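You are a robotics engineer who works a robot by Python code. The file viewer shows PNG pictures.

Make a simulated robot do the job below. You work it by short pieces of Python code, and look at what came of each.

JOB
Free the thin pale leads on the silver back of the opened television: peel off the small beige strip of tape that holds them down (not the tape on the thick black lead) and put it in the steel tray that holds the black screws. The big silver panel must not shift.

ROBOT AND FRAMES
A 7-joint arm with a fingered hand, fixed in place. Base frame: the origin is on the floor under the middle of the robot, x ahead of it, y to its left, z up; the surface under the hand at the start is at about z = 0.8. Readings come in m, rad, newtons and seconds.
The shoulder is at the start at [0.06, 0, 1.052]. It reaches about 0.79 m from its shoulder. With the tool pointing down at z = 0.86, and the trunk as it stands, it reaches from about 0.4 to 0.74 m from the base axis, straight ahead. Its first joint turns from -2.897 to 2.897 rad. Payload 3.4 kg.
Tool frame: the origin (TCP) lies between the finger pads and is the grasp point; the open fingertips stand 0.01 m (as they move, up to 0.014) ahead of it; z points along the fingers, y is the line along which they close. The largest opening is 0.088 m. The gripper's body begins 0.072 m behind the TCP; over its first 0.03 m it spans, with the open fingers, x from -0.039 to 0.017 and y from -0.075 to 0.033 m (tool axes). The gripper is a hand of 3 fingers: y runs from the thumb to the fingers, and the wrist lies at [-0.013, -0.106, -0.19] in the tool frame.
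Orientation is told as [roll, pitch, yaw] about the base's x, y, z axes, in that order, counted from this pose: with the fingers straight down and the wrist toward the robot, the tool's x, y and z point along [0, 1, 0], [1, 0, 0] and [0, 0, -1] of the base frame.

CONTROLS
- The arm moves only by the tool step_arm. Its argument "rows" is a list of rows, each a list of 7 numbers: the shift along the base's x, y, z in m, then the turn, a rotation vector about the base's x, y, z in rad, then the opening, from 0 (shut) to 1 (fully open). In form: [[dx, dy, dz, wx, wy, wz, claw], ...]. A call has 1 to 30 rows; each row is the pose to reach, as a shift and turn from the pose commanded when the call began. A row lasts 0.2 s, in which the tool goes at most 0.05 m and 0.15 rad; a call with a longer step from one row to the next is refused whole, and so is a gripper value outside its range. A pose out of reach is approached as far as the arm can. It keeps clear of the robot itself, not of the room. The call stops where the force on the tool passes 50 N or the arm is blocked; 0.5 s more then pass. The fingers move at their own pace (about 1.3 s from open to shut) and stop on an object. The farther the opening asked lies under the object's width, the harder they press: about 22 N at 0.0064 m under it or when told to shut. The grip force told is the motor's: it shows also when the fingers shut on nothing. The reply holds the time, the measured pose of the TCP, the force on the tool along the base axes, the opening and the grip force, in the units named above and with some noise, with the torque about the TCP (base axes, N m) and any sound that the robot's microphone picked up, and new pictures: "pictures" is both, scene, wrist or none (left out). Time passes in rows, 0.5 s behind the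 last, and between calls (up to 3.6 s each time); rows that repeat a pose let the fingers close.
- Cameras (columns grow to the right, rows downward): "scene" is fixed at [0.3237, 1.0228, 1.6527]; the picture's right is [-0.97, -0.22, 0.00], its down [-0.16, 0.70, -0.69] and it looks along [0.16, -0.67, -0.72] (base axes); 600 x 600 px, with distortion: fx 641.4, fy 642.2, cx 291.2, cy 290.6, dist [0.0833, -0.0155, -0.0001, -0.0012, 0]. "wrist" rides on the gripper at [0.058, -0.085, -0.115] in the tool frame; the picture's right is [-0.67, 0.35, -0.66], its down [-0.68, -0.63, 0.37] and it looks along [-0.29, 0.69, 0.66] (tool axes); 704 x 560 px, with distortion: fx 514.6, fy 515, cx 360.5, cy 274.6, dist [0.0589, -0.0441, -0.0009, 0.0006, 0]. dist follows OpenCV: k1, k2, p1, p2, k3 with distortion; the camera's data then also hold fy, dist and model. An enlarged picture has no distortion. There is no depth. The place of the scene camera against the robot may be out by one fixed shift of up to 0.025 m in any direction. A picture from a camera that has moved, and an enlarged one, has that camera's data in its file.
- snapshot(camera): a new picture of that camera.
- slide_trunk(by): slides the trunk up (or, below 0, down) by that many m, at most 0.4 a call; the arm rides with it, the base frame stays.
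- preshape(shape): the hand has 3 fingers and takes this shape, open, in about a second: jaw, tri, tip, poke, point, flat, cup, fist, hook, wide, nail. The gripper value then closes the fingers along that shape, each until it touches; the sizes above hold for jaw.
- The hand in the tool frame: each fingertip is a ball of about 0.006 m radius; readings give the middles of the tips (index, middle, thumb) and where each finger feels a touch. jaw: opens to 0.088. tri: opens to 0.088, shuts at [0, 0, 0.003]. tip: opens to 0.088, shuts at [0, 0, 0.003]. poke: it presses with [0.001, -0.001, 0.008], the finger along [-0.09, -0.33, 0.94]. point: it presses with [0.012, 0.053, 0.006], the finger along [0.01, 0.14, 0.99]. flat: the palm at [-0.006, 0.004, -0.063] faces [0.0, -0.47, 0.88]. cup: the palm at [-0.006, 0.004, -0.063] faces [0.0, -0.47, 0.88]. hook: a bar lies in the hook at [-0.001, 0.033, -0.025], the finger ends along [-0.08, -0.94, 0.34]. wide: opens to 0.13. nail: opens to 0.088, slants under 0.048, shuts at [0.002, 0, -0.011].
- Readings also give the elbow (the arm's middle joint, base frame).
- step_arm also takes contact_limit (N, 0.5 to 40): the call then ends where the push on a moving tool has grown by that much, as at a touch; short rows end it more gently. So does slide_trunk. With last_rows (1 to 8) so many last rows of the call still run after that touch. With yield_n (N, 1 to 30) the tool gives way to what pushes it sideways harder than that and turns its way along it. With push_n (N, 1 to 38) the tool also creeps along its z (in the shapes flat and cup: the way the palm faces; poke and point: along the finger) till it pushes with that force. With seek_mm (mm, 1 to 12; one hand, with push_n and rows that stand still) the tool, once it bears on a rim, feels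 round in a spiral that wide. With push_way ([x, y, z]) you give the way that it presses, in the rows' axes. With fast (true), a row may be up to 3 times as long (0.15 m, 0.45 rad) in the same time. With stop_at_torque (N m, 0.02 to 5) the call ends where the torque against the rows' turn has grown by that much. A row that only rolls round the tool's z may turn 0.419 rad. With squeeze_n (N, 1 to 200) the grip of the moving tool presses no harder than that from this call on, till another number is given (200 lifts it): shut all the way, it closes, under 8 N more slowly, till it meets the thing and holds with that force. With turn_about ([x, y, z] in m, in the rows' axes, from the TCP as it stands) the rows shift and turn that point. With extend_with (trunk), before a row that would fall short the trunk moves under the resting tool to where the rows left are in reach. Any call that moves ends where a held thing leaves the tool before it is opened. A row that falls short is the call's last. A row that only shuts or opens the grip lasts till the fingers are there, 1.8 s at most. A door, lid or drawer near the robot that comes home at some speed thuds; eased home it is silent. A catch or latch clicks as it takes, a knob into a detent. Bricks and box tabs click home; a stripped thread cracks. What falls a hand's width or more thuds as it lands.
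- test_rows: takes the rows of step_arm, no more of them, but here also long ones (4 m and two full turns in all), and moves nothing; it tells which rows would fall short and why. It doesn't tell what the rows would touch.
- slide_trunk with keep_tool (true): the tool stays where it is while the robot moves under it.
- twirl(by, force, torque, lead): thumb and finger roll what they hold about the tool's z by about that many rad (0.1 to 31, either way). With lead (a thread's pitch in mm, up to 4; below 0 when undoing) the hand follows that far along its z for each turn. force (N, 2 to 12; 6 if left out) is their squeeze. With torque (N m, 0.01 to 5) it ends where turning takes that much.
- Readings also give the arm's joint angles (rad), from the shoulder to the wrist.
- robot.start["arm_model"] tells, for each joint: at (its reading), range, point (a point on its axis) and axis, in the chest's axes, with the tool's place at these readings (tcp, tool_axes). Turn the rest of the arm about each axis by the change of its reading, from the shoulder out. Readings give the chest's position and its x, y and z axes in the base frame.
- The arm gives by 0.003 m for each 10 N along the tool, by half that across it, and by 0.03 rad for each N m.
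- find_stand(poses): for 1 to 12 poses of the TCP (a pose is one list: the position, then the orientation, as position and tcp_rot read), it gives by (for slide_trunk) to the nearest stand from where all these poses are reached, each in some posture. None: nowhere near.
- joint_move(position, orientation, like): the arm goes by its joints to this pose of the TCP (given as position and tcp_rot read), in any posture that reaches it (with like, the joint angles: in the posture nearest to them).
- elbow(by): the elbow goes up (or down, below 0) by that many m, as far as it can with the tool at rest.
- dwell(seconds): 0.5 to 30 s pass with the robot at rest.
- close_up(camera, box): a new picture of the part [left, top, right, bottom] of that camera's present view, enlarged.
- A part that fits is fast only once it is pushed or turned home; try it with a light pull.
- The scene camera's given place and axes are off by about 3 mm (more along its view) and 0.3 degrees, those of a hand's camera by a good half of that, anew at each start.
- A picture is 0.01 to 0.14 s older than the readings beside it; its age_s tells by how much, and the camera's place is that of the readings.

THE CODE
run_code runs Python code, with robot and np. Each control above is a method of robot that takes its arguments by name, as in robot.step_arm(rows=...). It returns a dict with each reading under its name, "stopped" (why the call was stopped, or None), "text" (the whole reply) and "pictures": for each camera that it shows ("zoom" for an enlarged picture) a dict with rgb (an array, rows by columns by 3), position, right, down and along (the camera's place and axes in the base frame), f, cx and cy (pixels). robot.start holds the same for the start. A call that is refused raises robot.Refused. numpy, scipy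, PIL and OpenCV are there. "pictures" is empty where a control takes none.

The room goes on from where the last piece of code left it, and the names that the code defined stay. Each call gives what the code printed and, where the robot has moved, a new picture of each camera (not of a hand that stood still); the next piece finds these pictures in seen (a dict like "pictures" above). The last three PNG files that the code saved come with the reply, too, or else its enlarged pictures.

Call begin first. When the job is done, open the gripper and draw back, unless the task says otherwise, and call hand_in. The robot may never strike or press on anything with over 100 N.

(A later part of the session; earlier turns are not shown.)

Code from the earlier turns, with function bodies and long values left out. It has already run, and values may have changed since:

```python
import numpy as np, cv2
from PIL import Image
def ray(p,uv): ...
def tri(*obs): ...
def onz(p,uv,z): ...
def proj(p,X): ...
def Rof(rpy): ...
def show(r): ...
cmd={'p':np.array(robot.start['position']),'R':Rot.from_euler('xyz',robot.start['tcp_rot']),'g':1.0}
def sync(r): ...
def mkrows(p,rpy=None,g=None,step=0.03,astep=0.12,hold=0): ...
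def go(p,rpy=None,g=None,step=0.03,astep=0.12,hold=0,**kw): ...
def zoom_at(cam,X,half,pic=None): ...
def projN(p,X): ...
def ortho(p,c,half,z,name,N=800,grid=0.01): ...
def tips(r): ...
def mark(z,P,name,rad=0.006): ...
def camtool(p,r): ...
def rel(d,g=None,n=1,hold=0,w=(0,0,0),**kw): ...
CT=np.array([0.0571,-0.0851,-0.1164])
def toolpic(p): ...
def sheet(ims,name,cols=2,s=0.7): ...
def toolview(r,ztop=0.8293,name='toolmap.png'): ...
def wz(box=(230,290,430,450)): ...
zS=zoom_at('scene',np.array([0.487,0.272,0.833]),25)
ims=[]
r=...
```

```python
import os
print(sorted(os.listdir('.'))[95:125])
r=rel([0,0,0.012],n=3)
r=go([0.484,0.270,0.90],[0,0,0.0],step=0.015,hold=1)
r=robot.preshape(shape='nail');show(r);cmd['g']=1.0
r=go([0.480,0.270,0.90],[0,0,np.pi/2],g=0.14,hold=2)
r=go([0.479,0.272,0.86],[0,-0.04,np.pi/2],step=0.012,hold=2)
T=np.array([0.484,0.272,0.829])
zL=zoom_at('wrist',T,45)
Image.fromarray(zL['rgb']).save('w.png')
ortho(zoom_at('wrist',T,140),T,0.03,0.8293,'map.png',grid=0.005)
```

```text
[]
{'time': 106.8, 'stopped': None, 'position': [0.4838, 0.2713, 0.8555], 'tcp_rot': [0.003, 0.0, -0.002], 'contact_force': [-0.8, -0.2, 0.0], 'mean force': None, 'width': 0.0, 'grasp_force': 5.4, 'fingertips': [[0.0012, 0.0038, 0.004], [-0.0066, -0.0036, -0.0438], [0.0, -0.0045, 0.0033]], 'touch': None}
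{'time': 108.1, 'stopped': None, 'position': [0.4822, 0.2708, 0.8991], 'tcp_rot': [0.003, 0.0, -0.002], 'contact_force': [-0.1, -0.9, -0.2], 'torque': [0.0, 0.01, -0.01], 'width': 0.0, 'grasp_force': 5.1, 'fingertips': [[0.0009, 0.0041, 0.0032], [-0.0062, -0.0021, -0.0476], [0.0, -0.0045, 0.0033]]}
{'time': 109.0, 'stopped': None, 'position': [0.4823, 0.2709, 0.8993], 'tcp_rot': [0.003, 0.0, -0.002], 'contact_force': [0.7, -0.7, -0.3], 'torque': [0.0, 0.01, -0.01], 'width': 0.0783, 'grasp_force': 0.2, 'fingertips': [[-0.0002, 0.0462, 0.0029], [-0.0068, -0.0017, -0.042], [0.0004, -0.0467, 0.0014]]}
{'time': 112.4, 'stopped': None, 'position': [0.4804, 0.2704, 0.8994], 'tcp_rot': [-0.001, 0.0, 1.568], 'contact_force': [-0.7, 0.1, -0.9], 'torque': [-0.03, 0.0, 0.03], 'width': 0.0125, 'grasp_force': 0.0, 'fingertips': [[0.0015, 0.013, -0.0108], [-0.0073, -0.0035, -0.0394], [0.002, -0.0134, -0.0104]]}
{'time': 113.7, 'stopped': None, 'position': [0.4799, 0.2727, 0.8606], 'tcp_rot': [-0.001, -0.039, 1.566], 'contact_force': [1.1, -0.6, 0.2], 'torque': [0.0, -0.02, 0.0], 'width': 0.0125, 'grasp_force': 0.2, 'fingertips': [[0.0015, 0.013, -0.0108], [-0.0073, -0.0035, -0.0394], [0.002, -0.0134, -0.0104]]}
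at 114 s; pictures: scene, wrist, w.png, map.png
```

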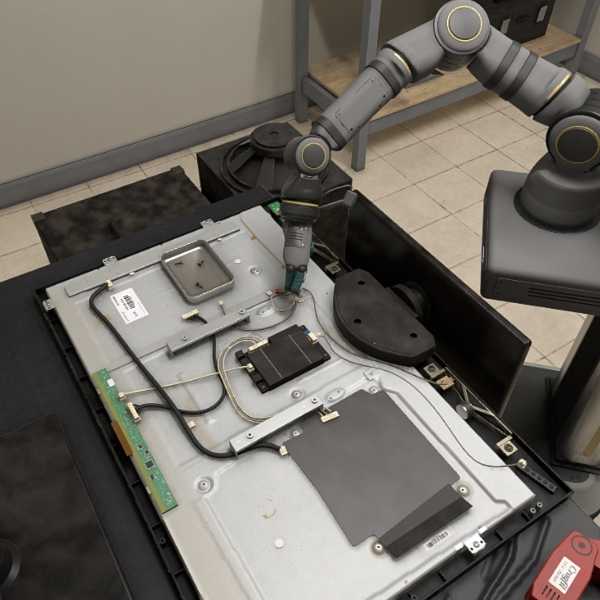

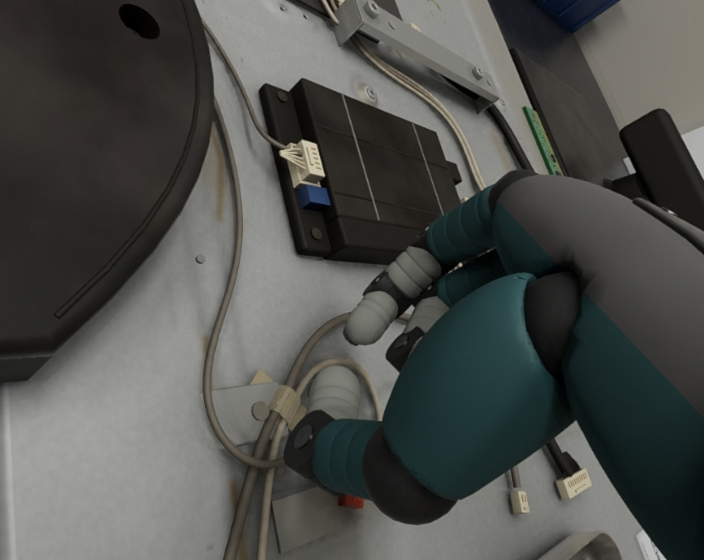

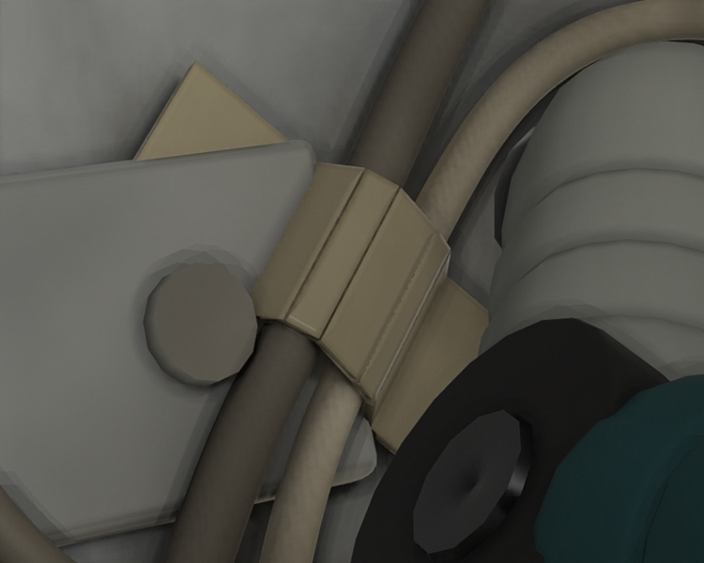

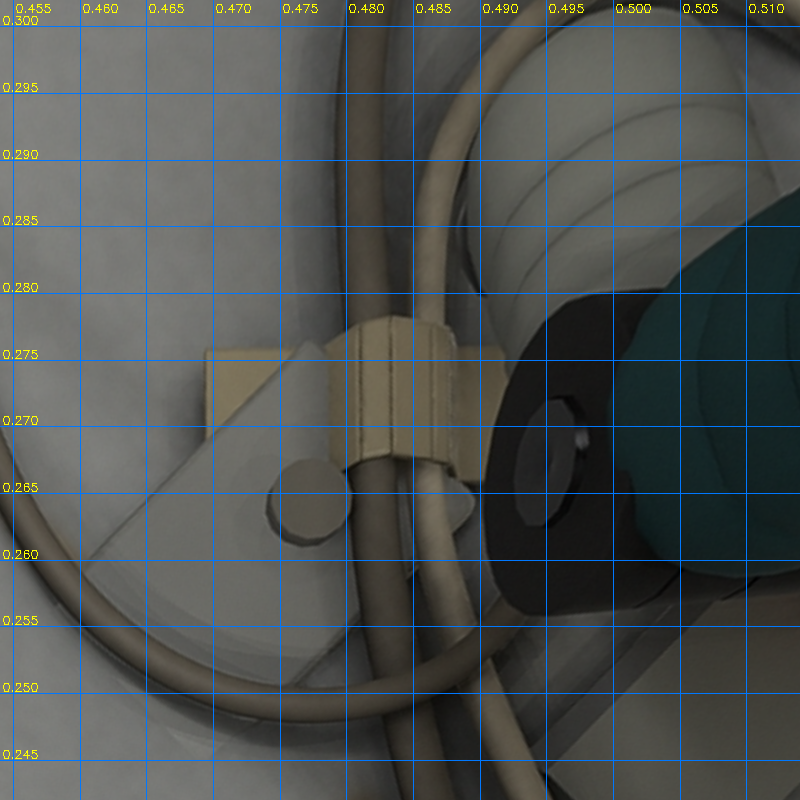

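```python
def wz(box=(250,270,450,430)): return robot.close_up(camera='wrist',box=list(box))['pictures']['zoom']
def tipmap(r,ztop=0.8293,name='toolmap.png',box=(250,270,450,430)):
    z=wz(box);R=Rof(r['tcp_rot'])
    P=z['position']-R@CT
    ft=P+np.array(r['fingertips'])@R.T
    print('tcp from cam',P,'tips',ft[0],ft[2])
    c=(ft[0]+ft[2])/2;half=0.025;N=750
    im=ortho(z,c,half,ztop,name,N=N,grid=0.005)
    for f in ft[[0,2]]:
        u=int((f[0]-c[0]+half)/2/half*N);v=int((c[1]+half-f[1])/2/half*N)
        cv2.circle(im,(u,v),int(0.006/2/half*N),(255,0,0),1);cv2.circle(im,(u,v),3,(255,0,0),-1)
    Image.fromarray(im).save(name)
    return z
r=go([0.4785,0.271,0.835],step=0.005,hold=2,contact_limit=2.5)
z=tipmap(r)
Image.fromarray(z['rgb']).save('w.png')
```

```text
{'time': 115.5, 'stopped': None, 'position': [0.4782, 0.2711, 0.8373], 'tcp_rot': [-0.001, -0.039, 1.566], 'contact_force': [-0.7, 0.1, 0.4], 'torque': [-0.01, 0.03, 0.02], 'width': 0.0125, 'grasp_force': 0.0, 'fingertips': [[0.0015, 0.013, -0.0108], [-0.0073, -0.0035, -0.0394], [0.002, -0.0134, -0.0104]]}
tcp from cam [0.4773 0.2704 0.8355] tips [0.4759 0.283  0.8468] [0.4753 0.2566 0.8453]
at 116 s; pictures: scene, wrist, toolmap.png, w.png
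```

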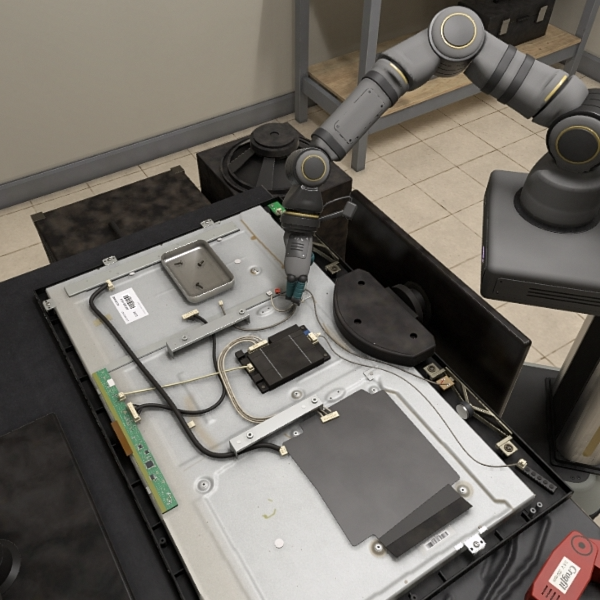

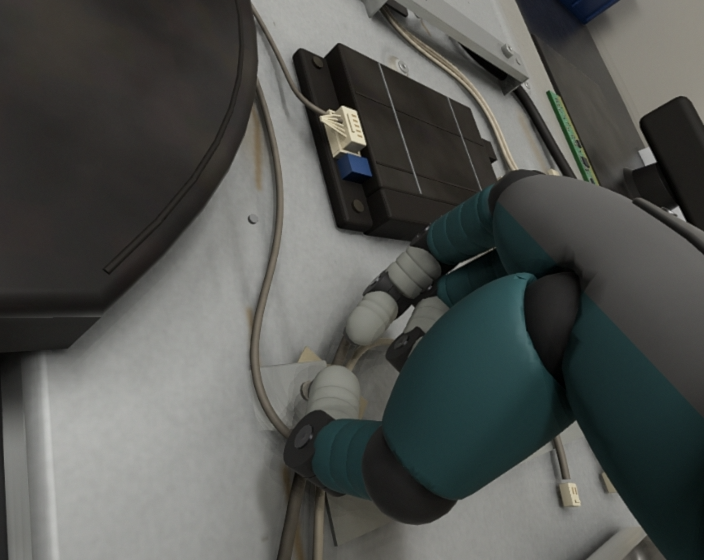

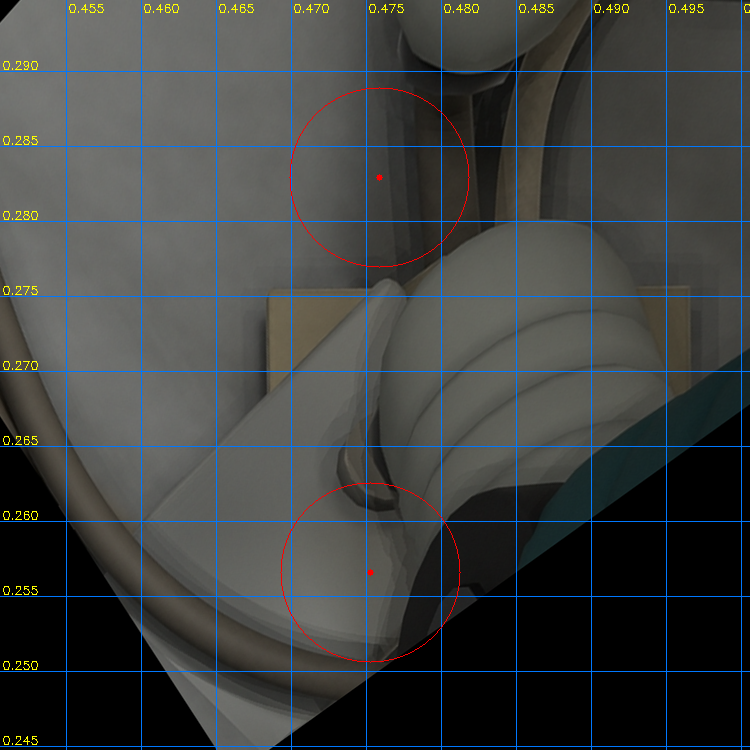

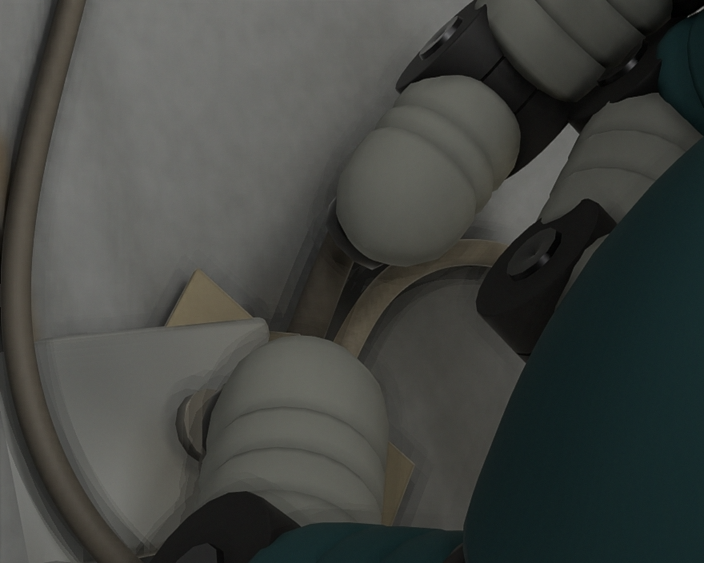

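```python
r=rel([0.0008,0.0005,-0.006],n=3,hold=1,contact_limit=2.5)
r=rel([0,0,0],n=10,push_n=2.5)
z=tipmap(r)
Image.fromarray(z['rgb']).save('w.png')
Image.fromarray(zoom_at('scene',np.array([0.483,0.272,0.833]),20)['rgb']).save('s.png')
```

```text
{'time': 116.5, 'stopped': None, 'position': [0.4784, 0.2724, 0.8296], 'tcp_rot': [-0.001, -0.039, 1.566], 'contact_force': [0.1, 0.3, -0.6], 'mean force': None, 'width': 0.0125, 'grasp_force': 0.0, 'fingertips': [[0.0015, 0.013, -0.0108], [-0.0073, -0.0035, -0.0394], [0.002, -0.0134, -0.0104]], 'touch': None}
{'time': 118.7, 'stopped': None, 'position': [0.4779, 0.2729, 0.8258], 'tcp_rot': [-0.001, -0.039, 1.566], 'contact_force': [-0.3, -0.7, 3.5], 'mean force': [-0.3, -0.44, 1.77], 'width': 0.0125, 'grasp_force': 0.2, 'fingertips': [[0.0015, 0.013, -0.0108], [-0.0073, -0.0035, -0.0394], [0.002, -0.0134, -0.0104]], 'touch': None}
tcp from cam [0.4786 0.2728 0.8243] tips [0.4772 0.2854 0.8356] [0.4766 0.259  0.8341]
at 119 s; pictures: scene, wrist, toolmap.png, w.png, s.png
```

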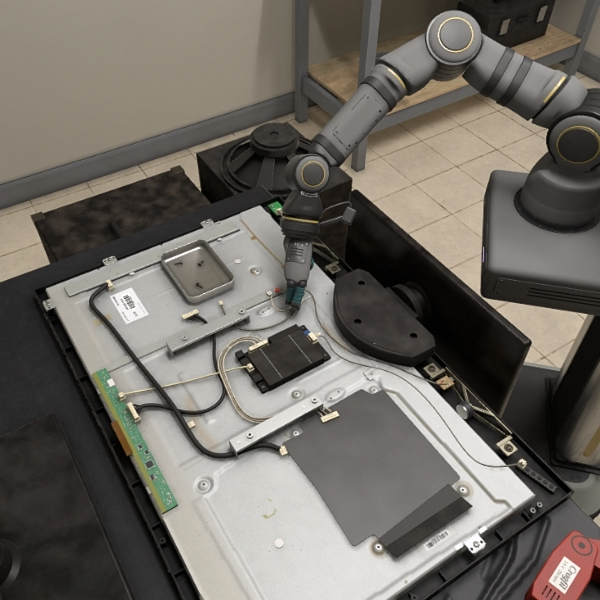

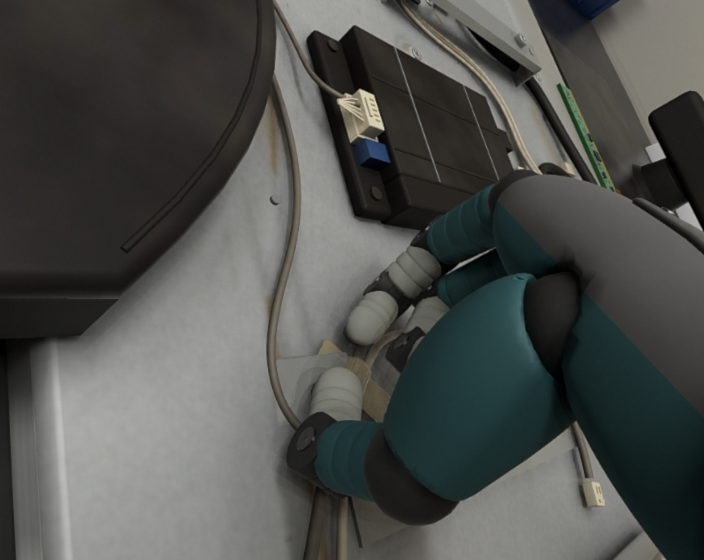

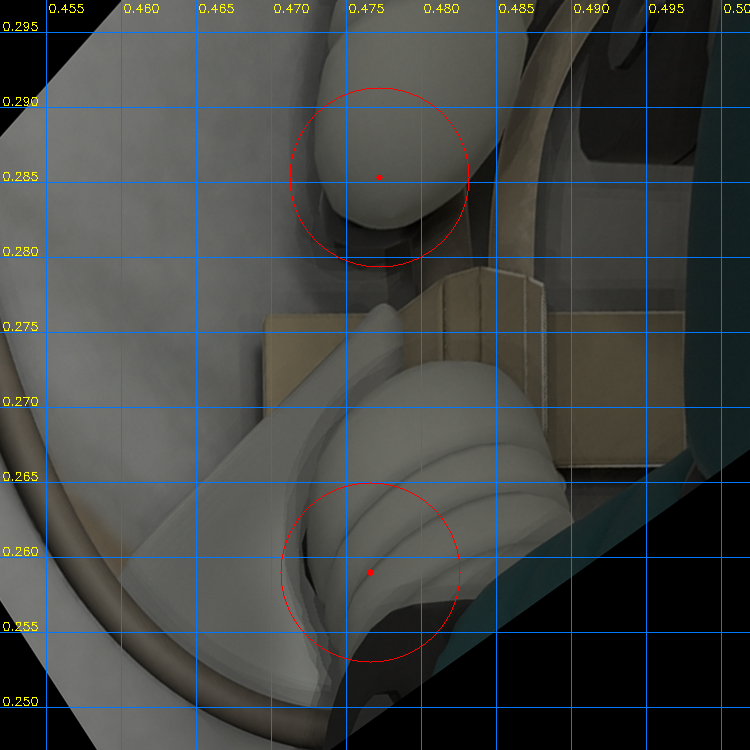

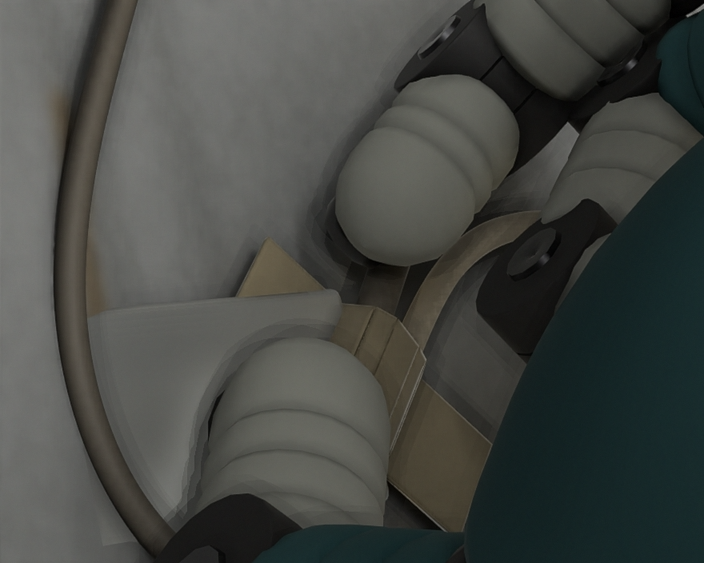

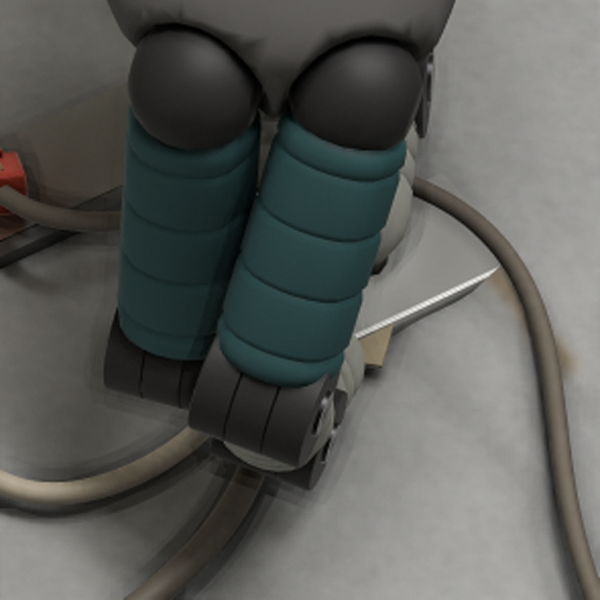

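```python
r=rel([0,-0.0007,0],n=1,hold=3,push_n=2.5)
r=rel([0,0,0],g=0.0,n=8,push_n=1.5,squeeze_n=5)
z=tipmap(r)
Image.fromarray(z['rgb']).save('w.png')
```

```text
{'time': 120.2, 'stopped': None, 'position': [0.4787, 0.2715, 0.8257], 'tcp_rot': [0.001, -0.038, 1.569], 'contact_force': [-0.2, -0.4, 2.8], 'mean force': [-0.82, -0.47, 2.48], 'width': 0.0134, 'grasp_force': 0.1, 'fingertips': [[0.0019, 0.0129, -0.0099], [-0.0073, -0.0035, -0.0394], [0.0029, -0.0132, -0.0124]], 'touch': None}
{'time': 122.2, 'stopped': 'stopped in row 5: the held thing left the tool; the commanded pose is now the measured one', 'position': [0.4787, 0.2713, 0.827], 'tcp_rot': [0.001, -0.038, 1.568], 'contact_force': [-0.8, -3.3, 0.9], 'mean force': [0.16, -1.42, 1.01], 'width': 0.0002, 'grasp_force': 4.9, 'fingertips': [[0.004, 0.0012, -0.0116], [-0.0072, -0.0025, -0.0477], [0.0018, -0.0082, -0.012]], 'touch': [None, None, [-0.0002, -0.0036, -0.008]]}
tcp from cam [0.478  0.2704 0.8251] tips [0.474  0.2712 0.8367] [0.4762 0.2618 0.8367]
at 122 s; pictures: scene, wrist, toolmap.png, w.png
```

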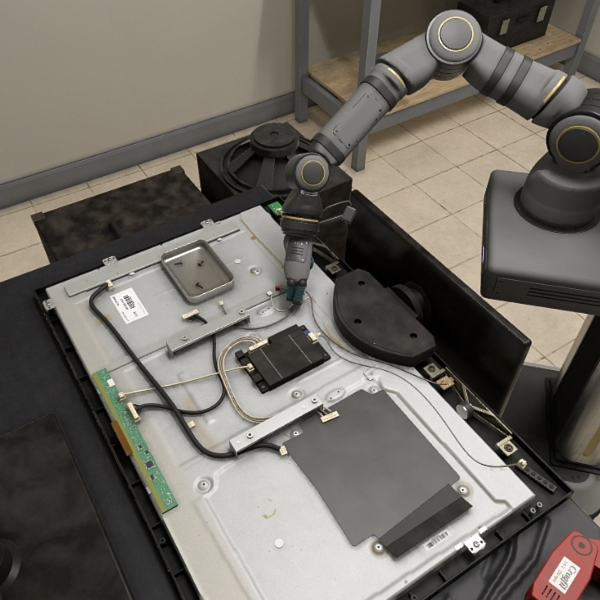

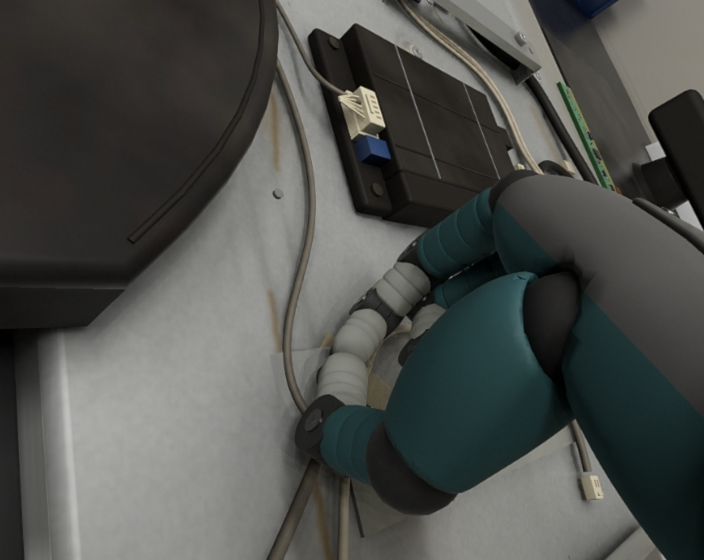

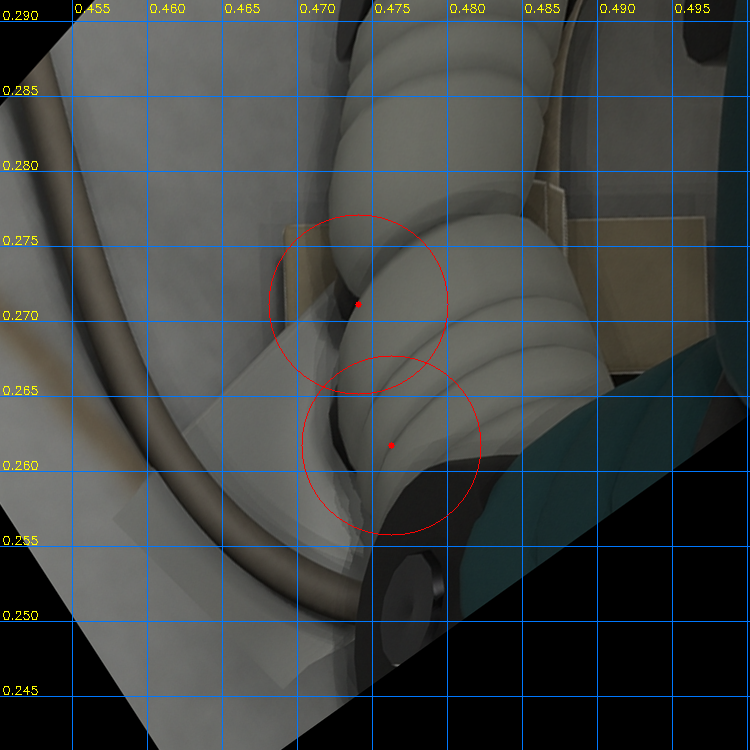

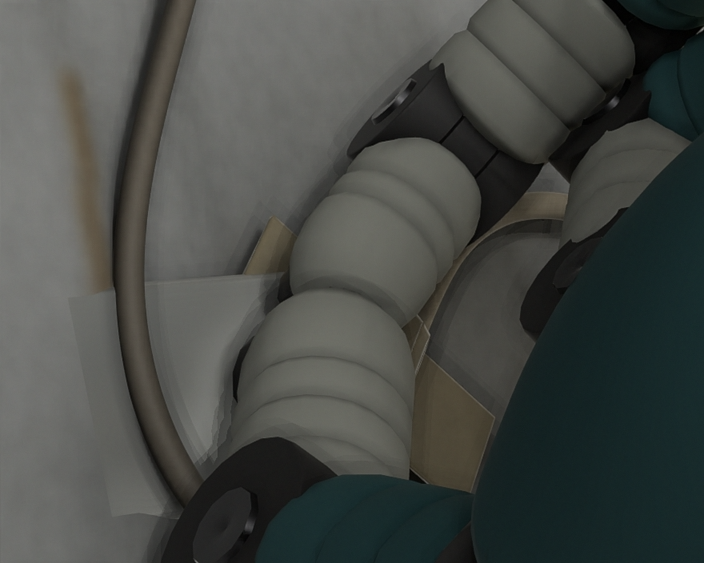

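```python
r=robot.dwell(seconds=2);print(r['text'])
r=rel([0,0,0],g=0.14,n=4)
r=robot.dwell(seconds=1);print(r['text'])
r=rel([0,0,0.012],n=3)
r=go([0.484,0.265,0.885],[0,0,np.pi/2],step=0.015,hold=2)
r=robot.dwell(seconds=1.5);print(r['mean force'])
zL=zoom_at('wrist',T,45)
Image.fromarray(zL['rgb']).save('w.png')
ortho(zoom_at('wrist',T,140),T,0.05,0.8293,'map.png',grid=0.01)
Image.fromarray(robot.close_up(camera='scene',box=[220,190,370,340])['pictures']['zoom']['rgb']).save('s.png')
```

```text
time: 124.2
position: [0.4786, 0.2712, 0.8269]
tcp_rot: [0.001, -0.038, 1.568]
contact_force: [-0.5, -2.2, 0.9]
mean force: [-0.22, -3.08, 1.01]
torque: [0.0, 0.0, 0.0]
width: 0.0002
grasp_force: 5.1
shape: nail
fingertips: [[0.004, 0.0012, -0.0116], [-0.0072, -0.0025, -0.0477], [0.0018, -0.0082, -0.012]]
touch: [-, -, [0.0001, -0.0032, -0.007]]
joint angles: [0.328, 1.134, 0.993, 1.529, -0.333, 0.614, -1.129]
elbow: [0.3002, -0.0489, 1.1461]
trunk travel left (down, up): [-0.525, 0.065]
chest position: [0.0001, 0.0007, 1.0516]
chest axes: [[1.0, 0.0, 0.0001], [0.0, 1.0, -0.0003], [-0.0001, 0.0003, 1.0]]
{'time': 125.7, 'stopped': None, 'position': [0.4793, 0.2703, 0.8261], 'tcp_rot': [0.001, -0.038, 1.568], 'contact_force': [-0.5, -0.1, 0.6], 'mean force': [-0.17, -0.82, 0.29], 'width': 0.0132, 'grasp_force': 0.0, 'fingertips': [[0.0023, 0.013, -0.0112], [-0.0082, -0.0033, -0.0401], [0.0021, -0.0137, -0.0128]], 'touch': None}
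time: 126.7
position: [0.4793, 0.2703, 0.8261]
tcp_rot: [0.001, -0.038, 1.568]
contact_force: [0.2, -0.4, -0.1]
mean force: [-0.2, 0.32, 0.56]
torque: [-0.01, -0.01, -0.01]
width: 0.0132
grasp_force: 0.0
shape: nail
fingertips: [[0.0023, 0.013, -0.0112], [-0.0082, -0.0033, -0.0401], [0.0021, -0.0137, -0.0128]]
joint angles: [0.326, 1.134, 0.993, 1.527, -0.333, 0.614, -1.129]
elbow: [0.3002, -0.0489, 1.1461]
trunk travel left (down, up): [-0.525, 0.065]
chest position: [0.0002, 0.0011, 1.0516]
chest axes: [[1.0, 0.0, 0.0], [0.0, 1.0, -0.0007], [0.0, 0.0007, 1.0]]
{'time': 127.7, 'stopped': None, 'position': [0.4793, 0.2711, 0.8377], 'tcp_rot': [0.0, -0.038, 1.569], 'contact_force': [0.3, -0.3, -0.6], 'mean force': None, 'width': 0.0133, 'grasp_force': 0.1, 'fingertips': [[0.0023, 0.013, -0.0112], [-0.0082, -0.0033, -0.0401], [0.0021, -0.0137, -0.0128]], 'touch': None}
{'time': 129.2, 'stopped': None, 'position': [0.4842, 0.2648, 0.887], 'tcp_rot': [0.003, -0.002, 1.568], 'contact_force': [0.0, 0.0, -0.4], 'torque': [-0.01, 0.02, -0.02], 'width': 0.0133, 'grasp_force': 0.1, 'fingertips': [[0.0023, 0.013, -0.0112], [-0.0082, -0.0033, -0.0401], [0.0021, -0.0137, -0.0128]]}
[0.45, 0.01, -0.05]
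at 131 s; pictures: scene, wrist, w.png, map.png, s.png
```

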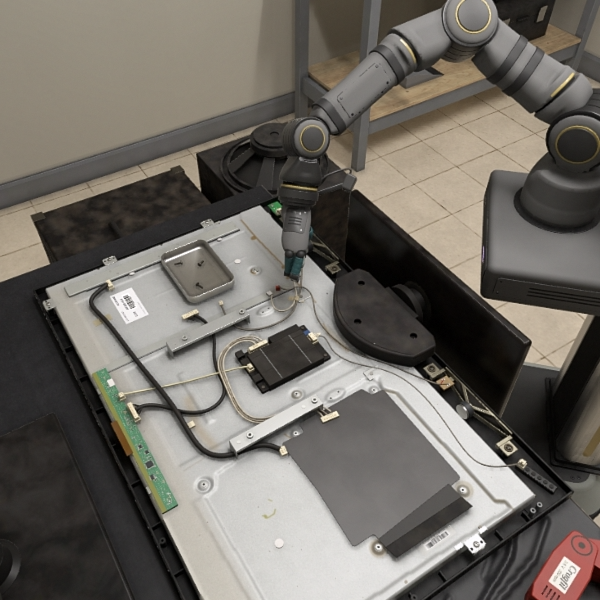

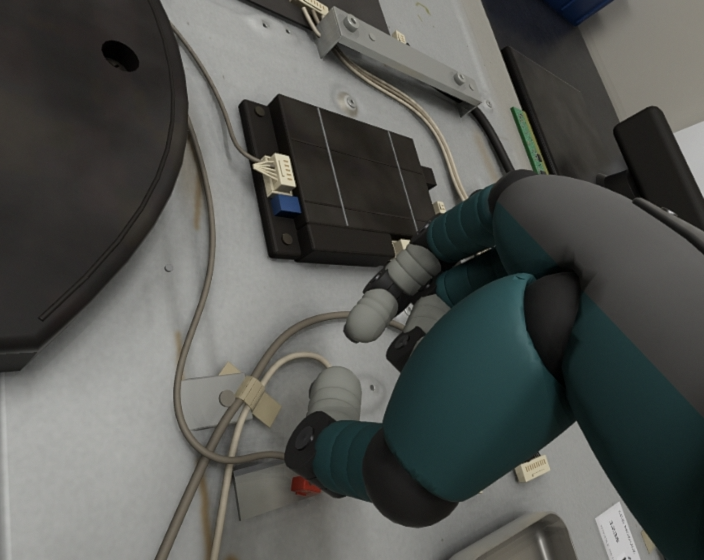

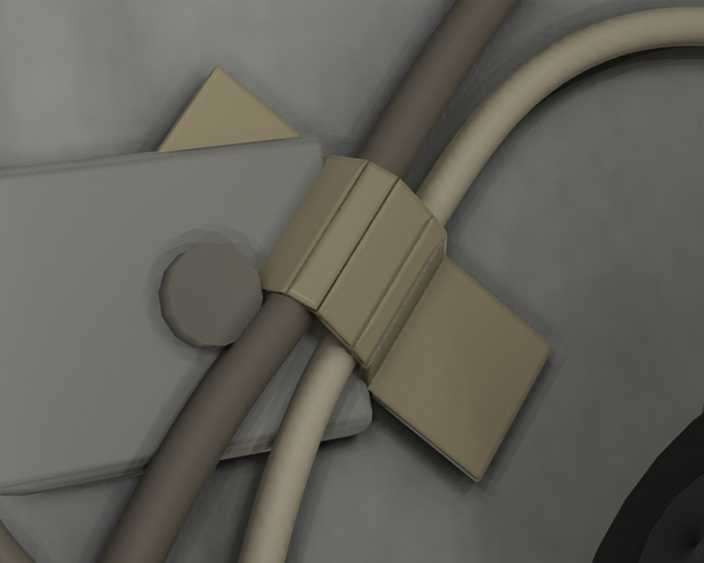

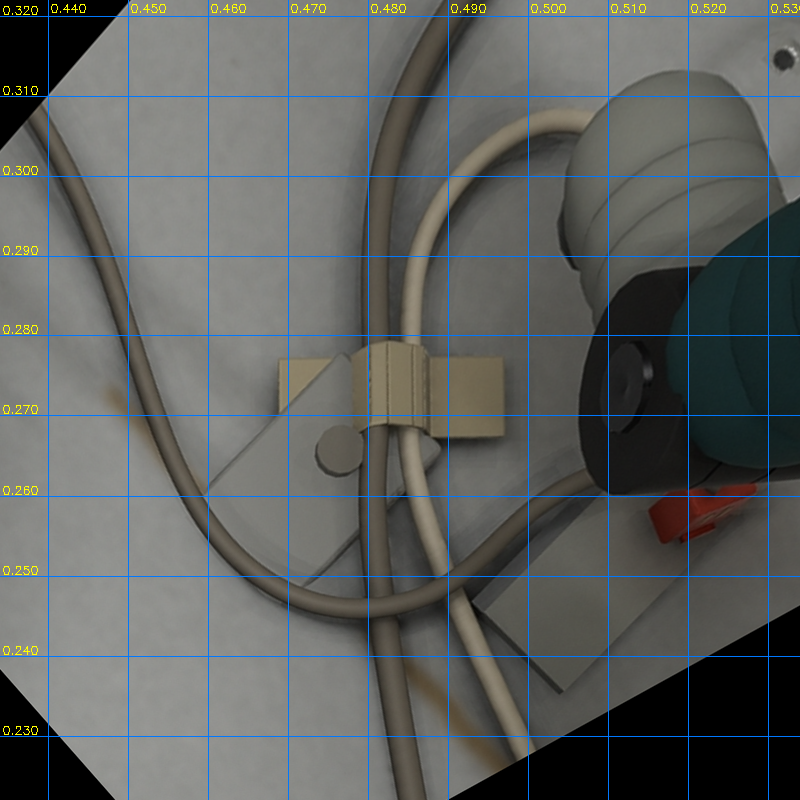

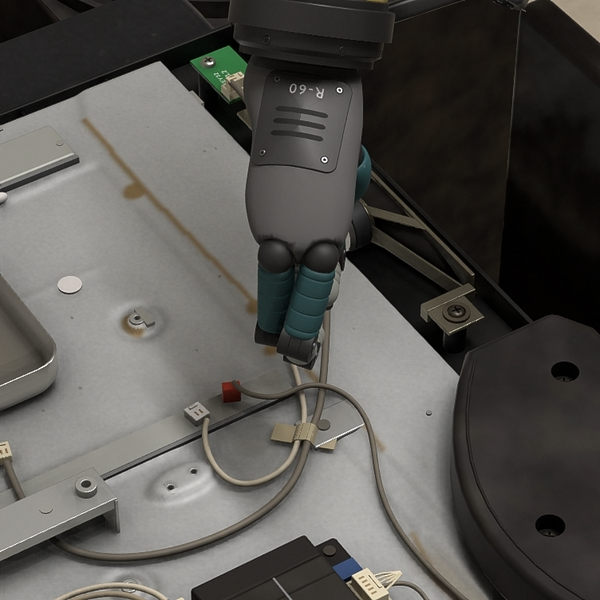

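```python
print(sorted(os.listdir('.')))
r=go([0.484,0.272,0.90],[0,0,0.0],g=0.30,hold=2)
ims=[]
for g in [0.30,0.25,0.12,0.04]:
    r=go(cmd['p'],g=g,hold=2)
    ims.append(zoom_at('scene',np.array([0.491,0.272,0.915]),30)['rgb'])
sheet(ims,'sheet.png',s=0.9)
Image.fromarray(zoom_at('wrist',np.array([0.515,0.265,0.83]),60)['rgb']).save('w.png')
```

```text
['.link', '.mark', '.new', '.shown', 'a.png', 'b.png', 'hover.png', 'hover_s.png', 'm.png', 'map.png', 'now.json', 'pics', 'printed.txt', 's.png', 'sheet.png', 'tips_0.png', 'tips_23.png', 'toolmap.png', 'w.png']
{'time': 135.0, 'stopped': None, 'position': [0.483, 0.2711, 0.9002], 'tcp_rot': [-0.002, -0.004, 0.001], 'contact_force': [-0.7, 0.7, 0.1], 'torque': [0.01, -0.03, 0.0], 'width': 0.0259, 'grasp_force': 0.0, 'fingertips': [[0.0022, 0.0193, -0.0103], [-0.0082, -0.0033, -0.0401], [0.0006, -0.0204, -0.0117]]}
{'time': 135.7, 'stopped': None, 'position': [0.4828, 0.2715, 0.8998], 'tcp_rot': [-0.004, -0.004, 0.001], 'contact_force': [0.0, -0.1, -0.6], 'torque': [0.0, 0.01, 0.01], 'width': 0.0259, 'grasp_force': 0.1, 'fingertips': [[0.0022, 0.0193, -0.0103], [-0.0082, -0.0033, -0.0401], [0.0006, -0.0204, -0.0117]]}
{'time': 136.7, 'stopped': None, 'position': [0.4828, 0.2715, 0.8998], 'tcp_rot': [-0.002, -0.004, 0.001], 'contact_force': [-0.4, -0.4, -0.1], 'torque': [-0.03, -0.04, 0.0], 'width': 0.022, 'grasp_force': 0.0, 'fingertips': [[0.0024, 0.0165, -0.0103], [-0.0075, -0.0035, -0.0392], [0.0005, -0.0179, -0.0114]]}
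{'time': 138.2, 'stopped': None, 'position': [0.4828, 0.2715, 0.8998], 'tcp_rot': [-0.002, -0.004, 0.001], 'contact_force': [-0.2, -0.5, 0.4], 'torque': [0.02, 0.0, 0.0], 'width': 0.0106, 'grasp_force': 0.1, 'fingertips': [[0.0023, 0.0107, -0.0101], [-0.0085, -0.0028, -0.0382], [0.002, -0.0122, -0.0123]]}
{'time': 139.7, 'stopped': None, 'position': [0.4828, 0.2715, 0.8998], 'tcp_rot': [-0.002, -0.004, 0.001], 'contact_force': [0.5, -0.2, -0.8], 'torque': [-0.03, 0.0, -0.04], 'width': 0.0032, 'grasp_force': 0.0, 'fingertips': [[0.0028, 0.0086, -0.0095], [-0.0072, -0.003, -0.0388], [0.001, -0.0078, -0.0109]]}
at 140 s; pictures: scene, wrist, sheet.png, w.png
```

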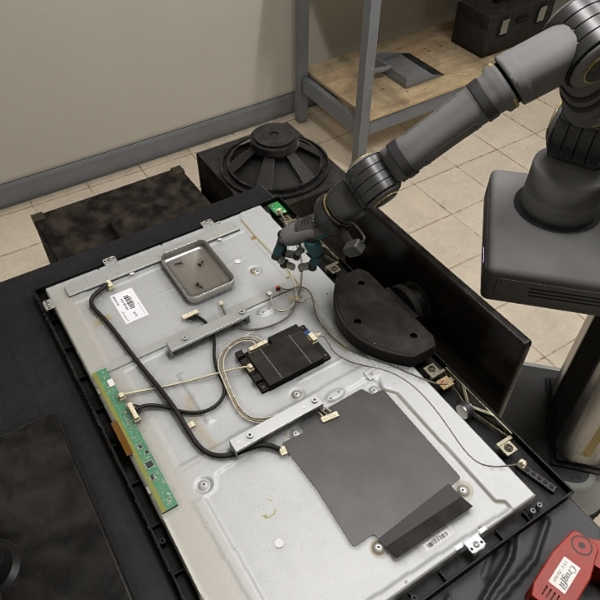

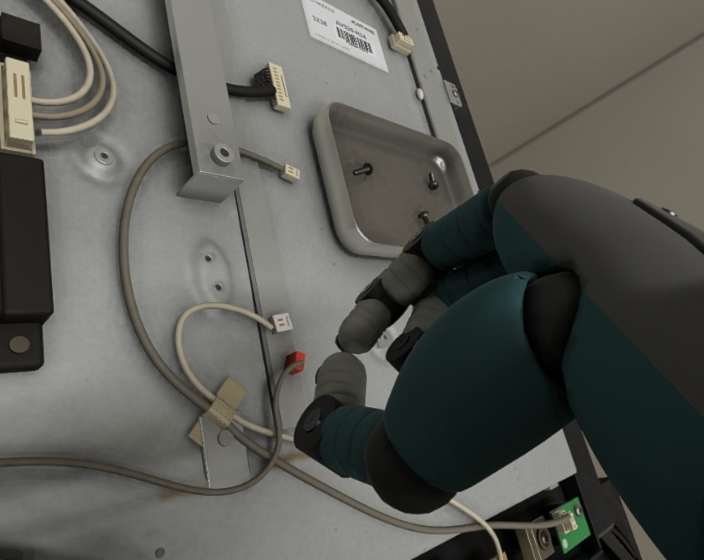

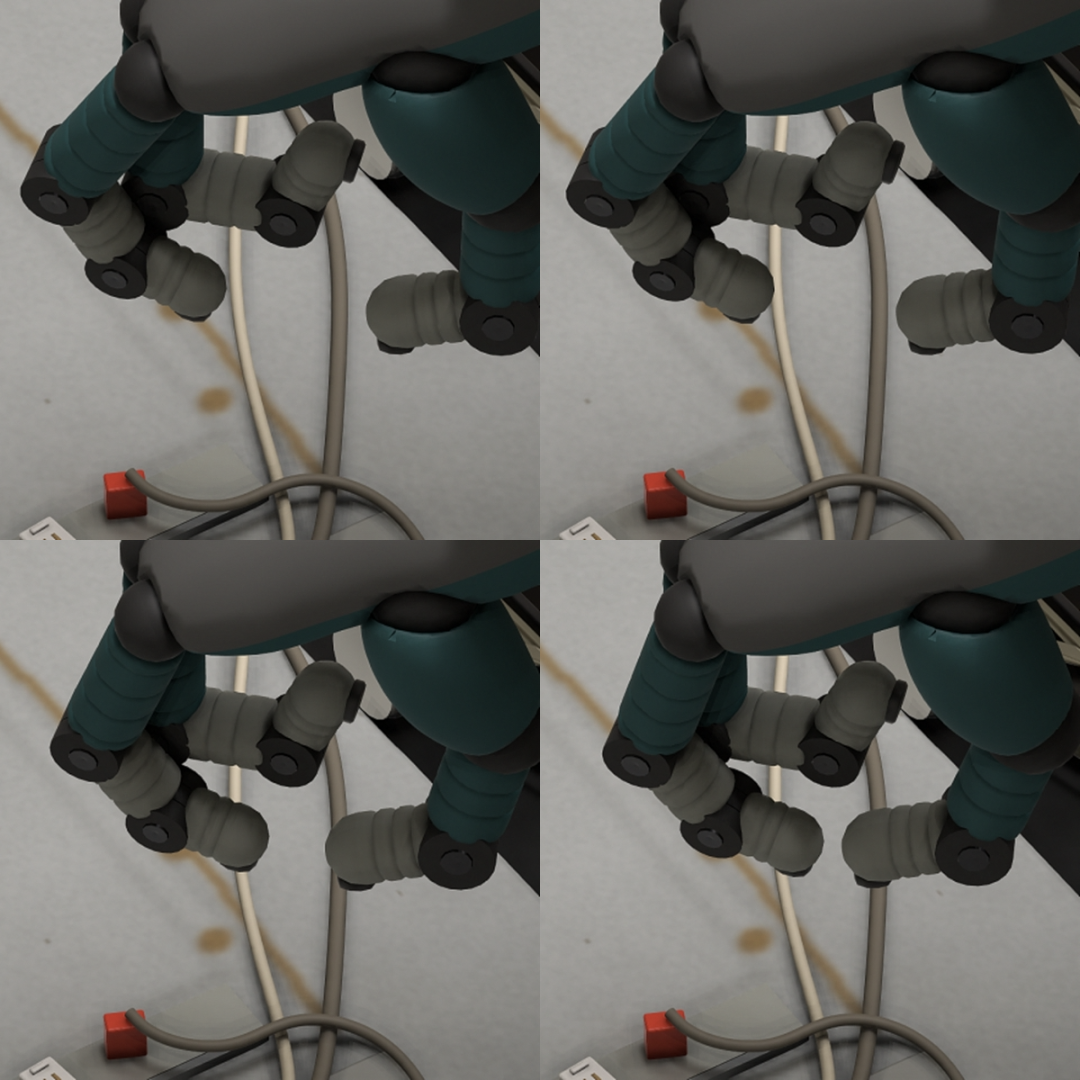

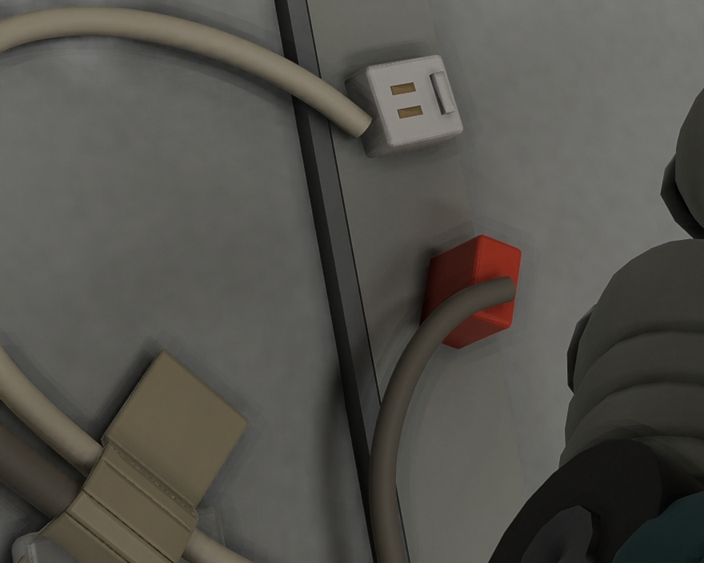

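```python
r=go([0.4835,0.2695,0.86],[0,-0.035,0.0],g=0.33,step=0.012,hold=2)
r=go([0.4835,0.2695,0.833],step=0.005,hold=2,contact_limit=2.5)
z=tipmap(r,box=(230,250,470,470))
Image.fromarray(z['rgb']).save('w.png')
def side(half=22,X=(0.489,0.272,0.833)): return zoom_at('scene',np.array(X),half)['rgb']
Image.fromarray(side()).save('s.png')
```

```text
{'time': 141.2, 'stopped': None, 'position': [0.483, 0.268, 0.8594], 'tcp_rot': [0.0, -0.037, 0.001], 'contact_force': [0.4, -0.5, -0.5], 'torque': [-0.01, -0.01, 0.04], 'width': 0.0293, 'grasp_force': 0.0, 'fingertips': [[0.0003, 0.0214, -0.0114], [-0.0072, -0.003, -0.0388], [0.0009, -0.0213, -0.0117]]}
{'time': 143.0, 'stopped': None, 'position': [0.4831, 0.2702, 0.8325], 'tcp_rot': [0.0, -0.037, 0.001], 'contact_force': [-1.0, 0.3, 0.1], 'torque': [0.05, -0.02, 0.01], 'width': 0.0293, 'grasp_force': 0.1, 'fingertips': [[0.0003, 0.0214, -0.0114], [-0.0072, -0.003, -0.0388], [0.0009, -0.0213, -0.0117]]}
tcp from cam [0.4828 0.2706 0.8309] tips [0.5038 0.2709 0.8431] [0.4611 0.2715 0.8418]
at 143 s; pictures: scene, wrist, toolmap.png, w.png, s.png
```

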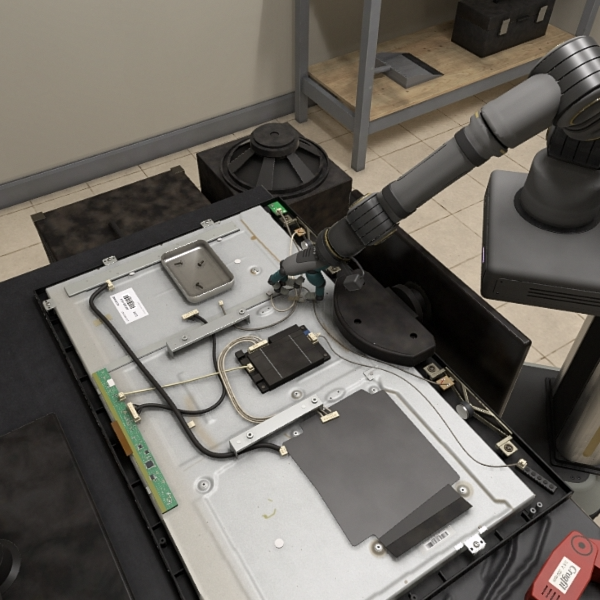

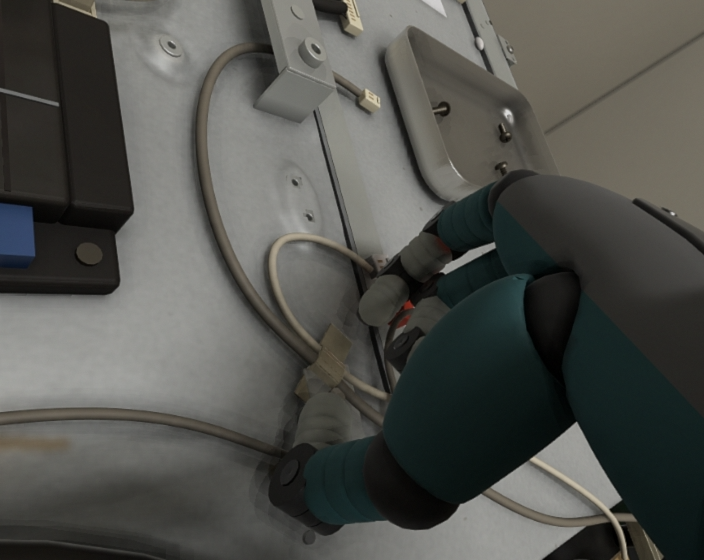

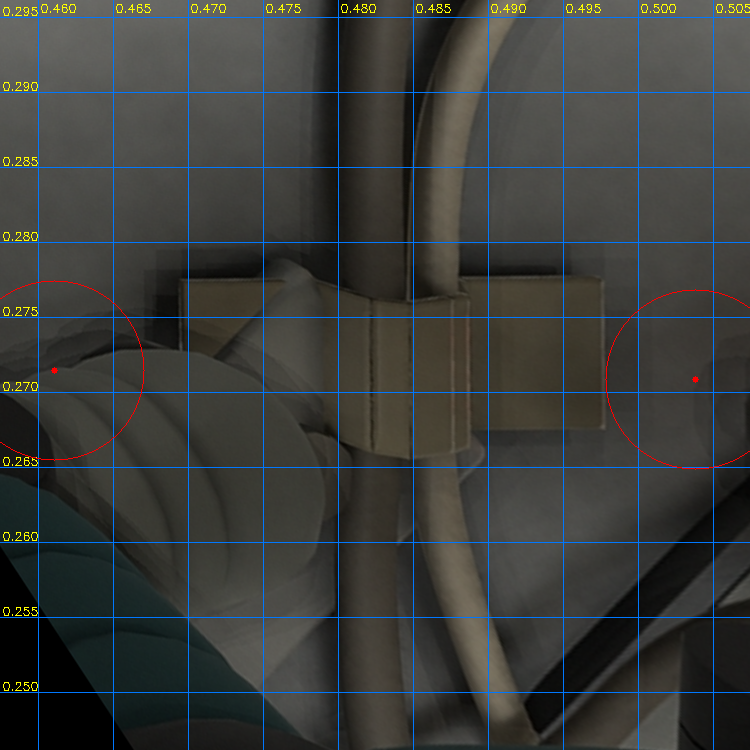

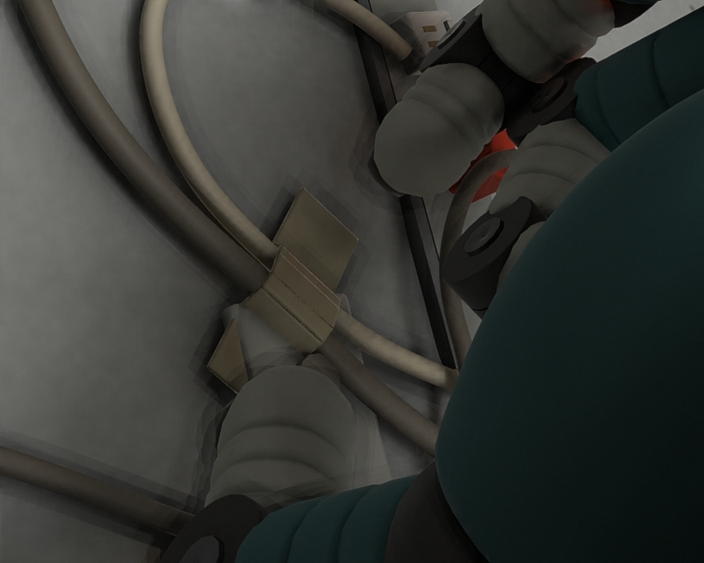

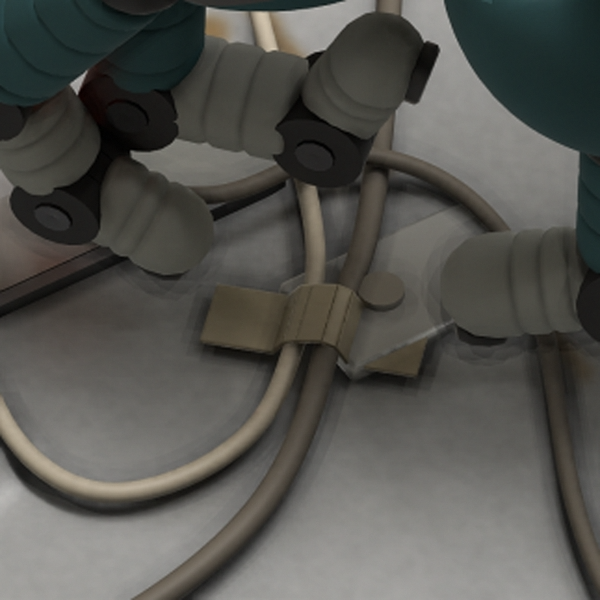

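```python
r=rel([0.0008,0.0006,-0.004],n=2,hold=1,contact_limit=2.5)
r=rel([0,0,0],n=10,push_n=6)
z=tipmap(r,box=(230,250,470,470))
Image.fromarray(z['rgb']).save('w.png')
Image.fromarray(side()).save('s.png')
```

```text
{'time': 144.0, 'stopped': None, 'position': [0.4835, 0.2716, 0.8293], 'tcp_rot': [0.0, -0.037, 0.001], 'contact_force': [0.1, -1.3, -0.1], 'mean force': None, 'width': 0.0293, 'grasp_force': 0.1, 'fingertips': [[0.0003, 0.0214, -0.0114], [-0.0072, -0.003, -0.0388], [0.0009, -0.0213, -0.0117]], 'touch': None}
{'time': 146.2, 'stopped': None, 'position': [0.4839, 0.2702, 0.826], 'tcp_rot': [0.002, -0.034, 0.001], 'contact_force': [-0.3, -0.1, 6.3], 'mean force': [-0.78, -0.36, 4.73], 'width': 0.0295, 'grasp_force': 0.0, 'fingertips': [[0.0003, 0.0214, -0.0114], [-0.0072, -0.003, -0.0388], [0.0013, -0.021, -0.0115]], 'touch': [None, None, [0.0001, -0.0214, -0.004]]}
tcp from cam [0.4834 0.2704 0.8242] tips [0.5044 0.2707 0.8364] [0.462  0.2717 0.835 ]
at 146 s; pictures: scene, wrist, toolmap.png, w.png, s.png
```

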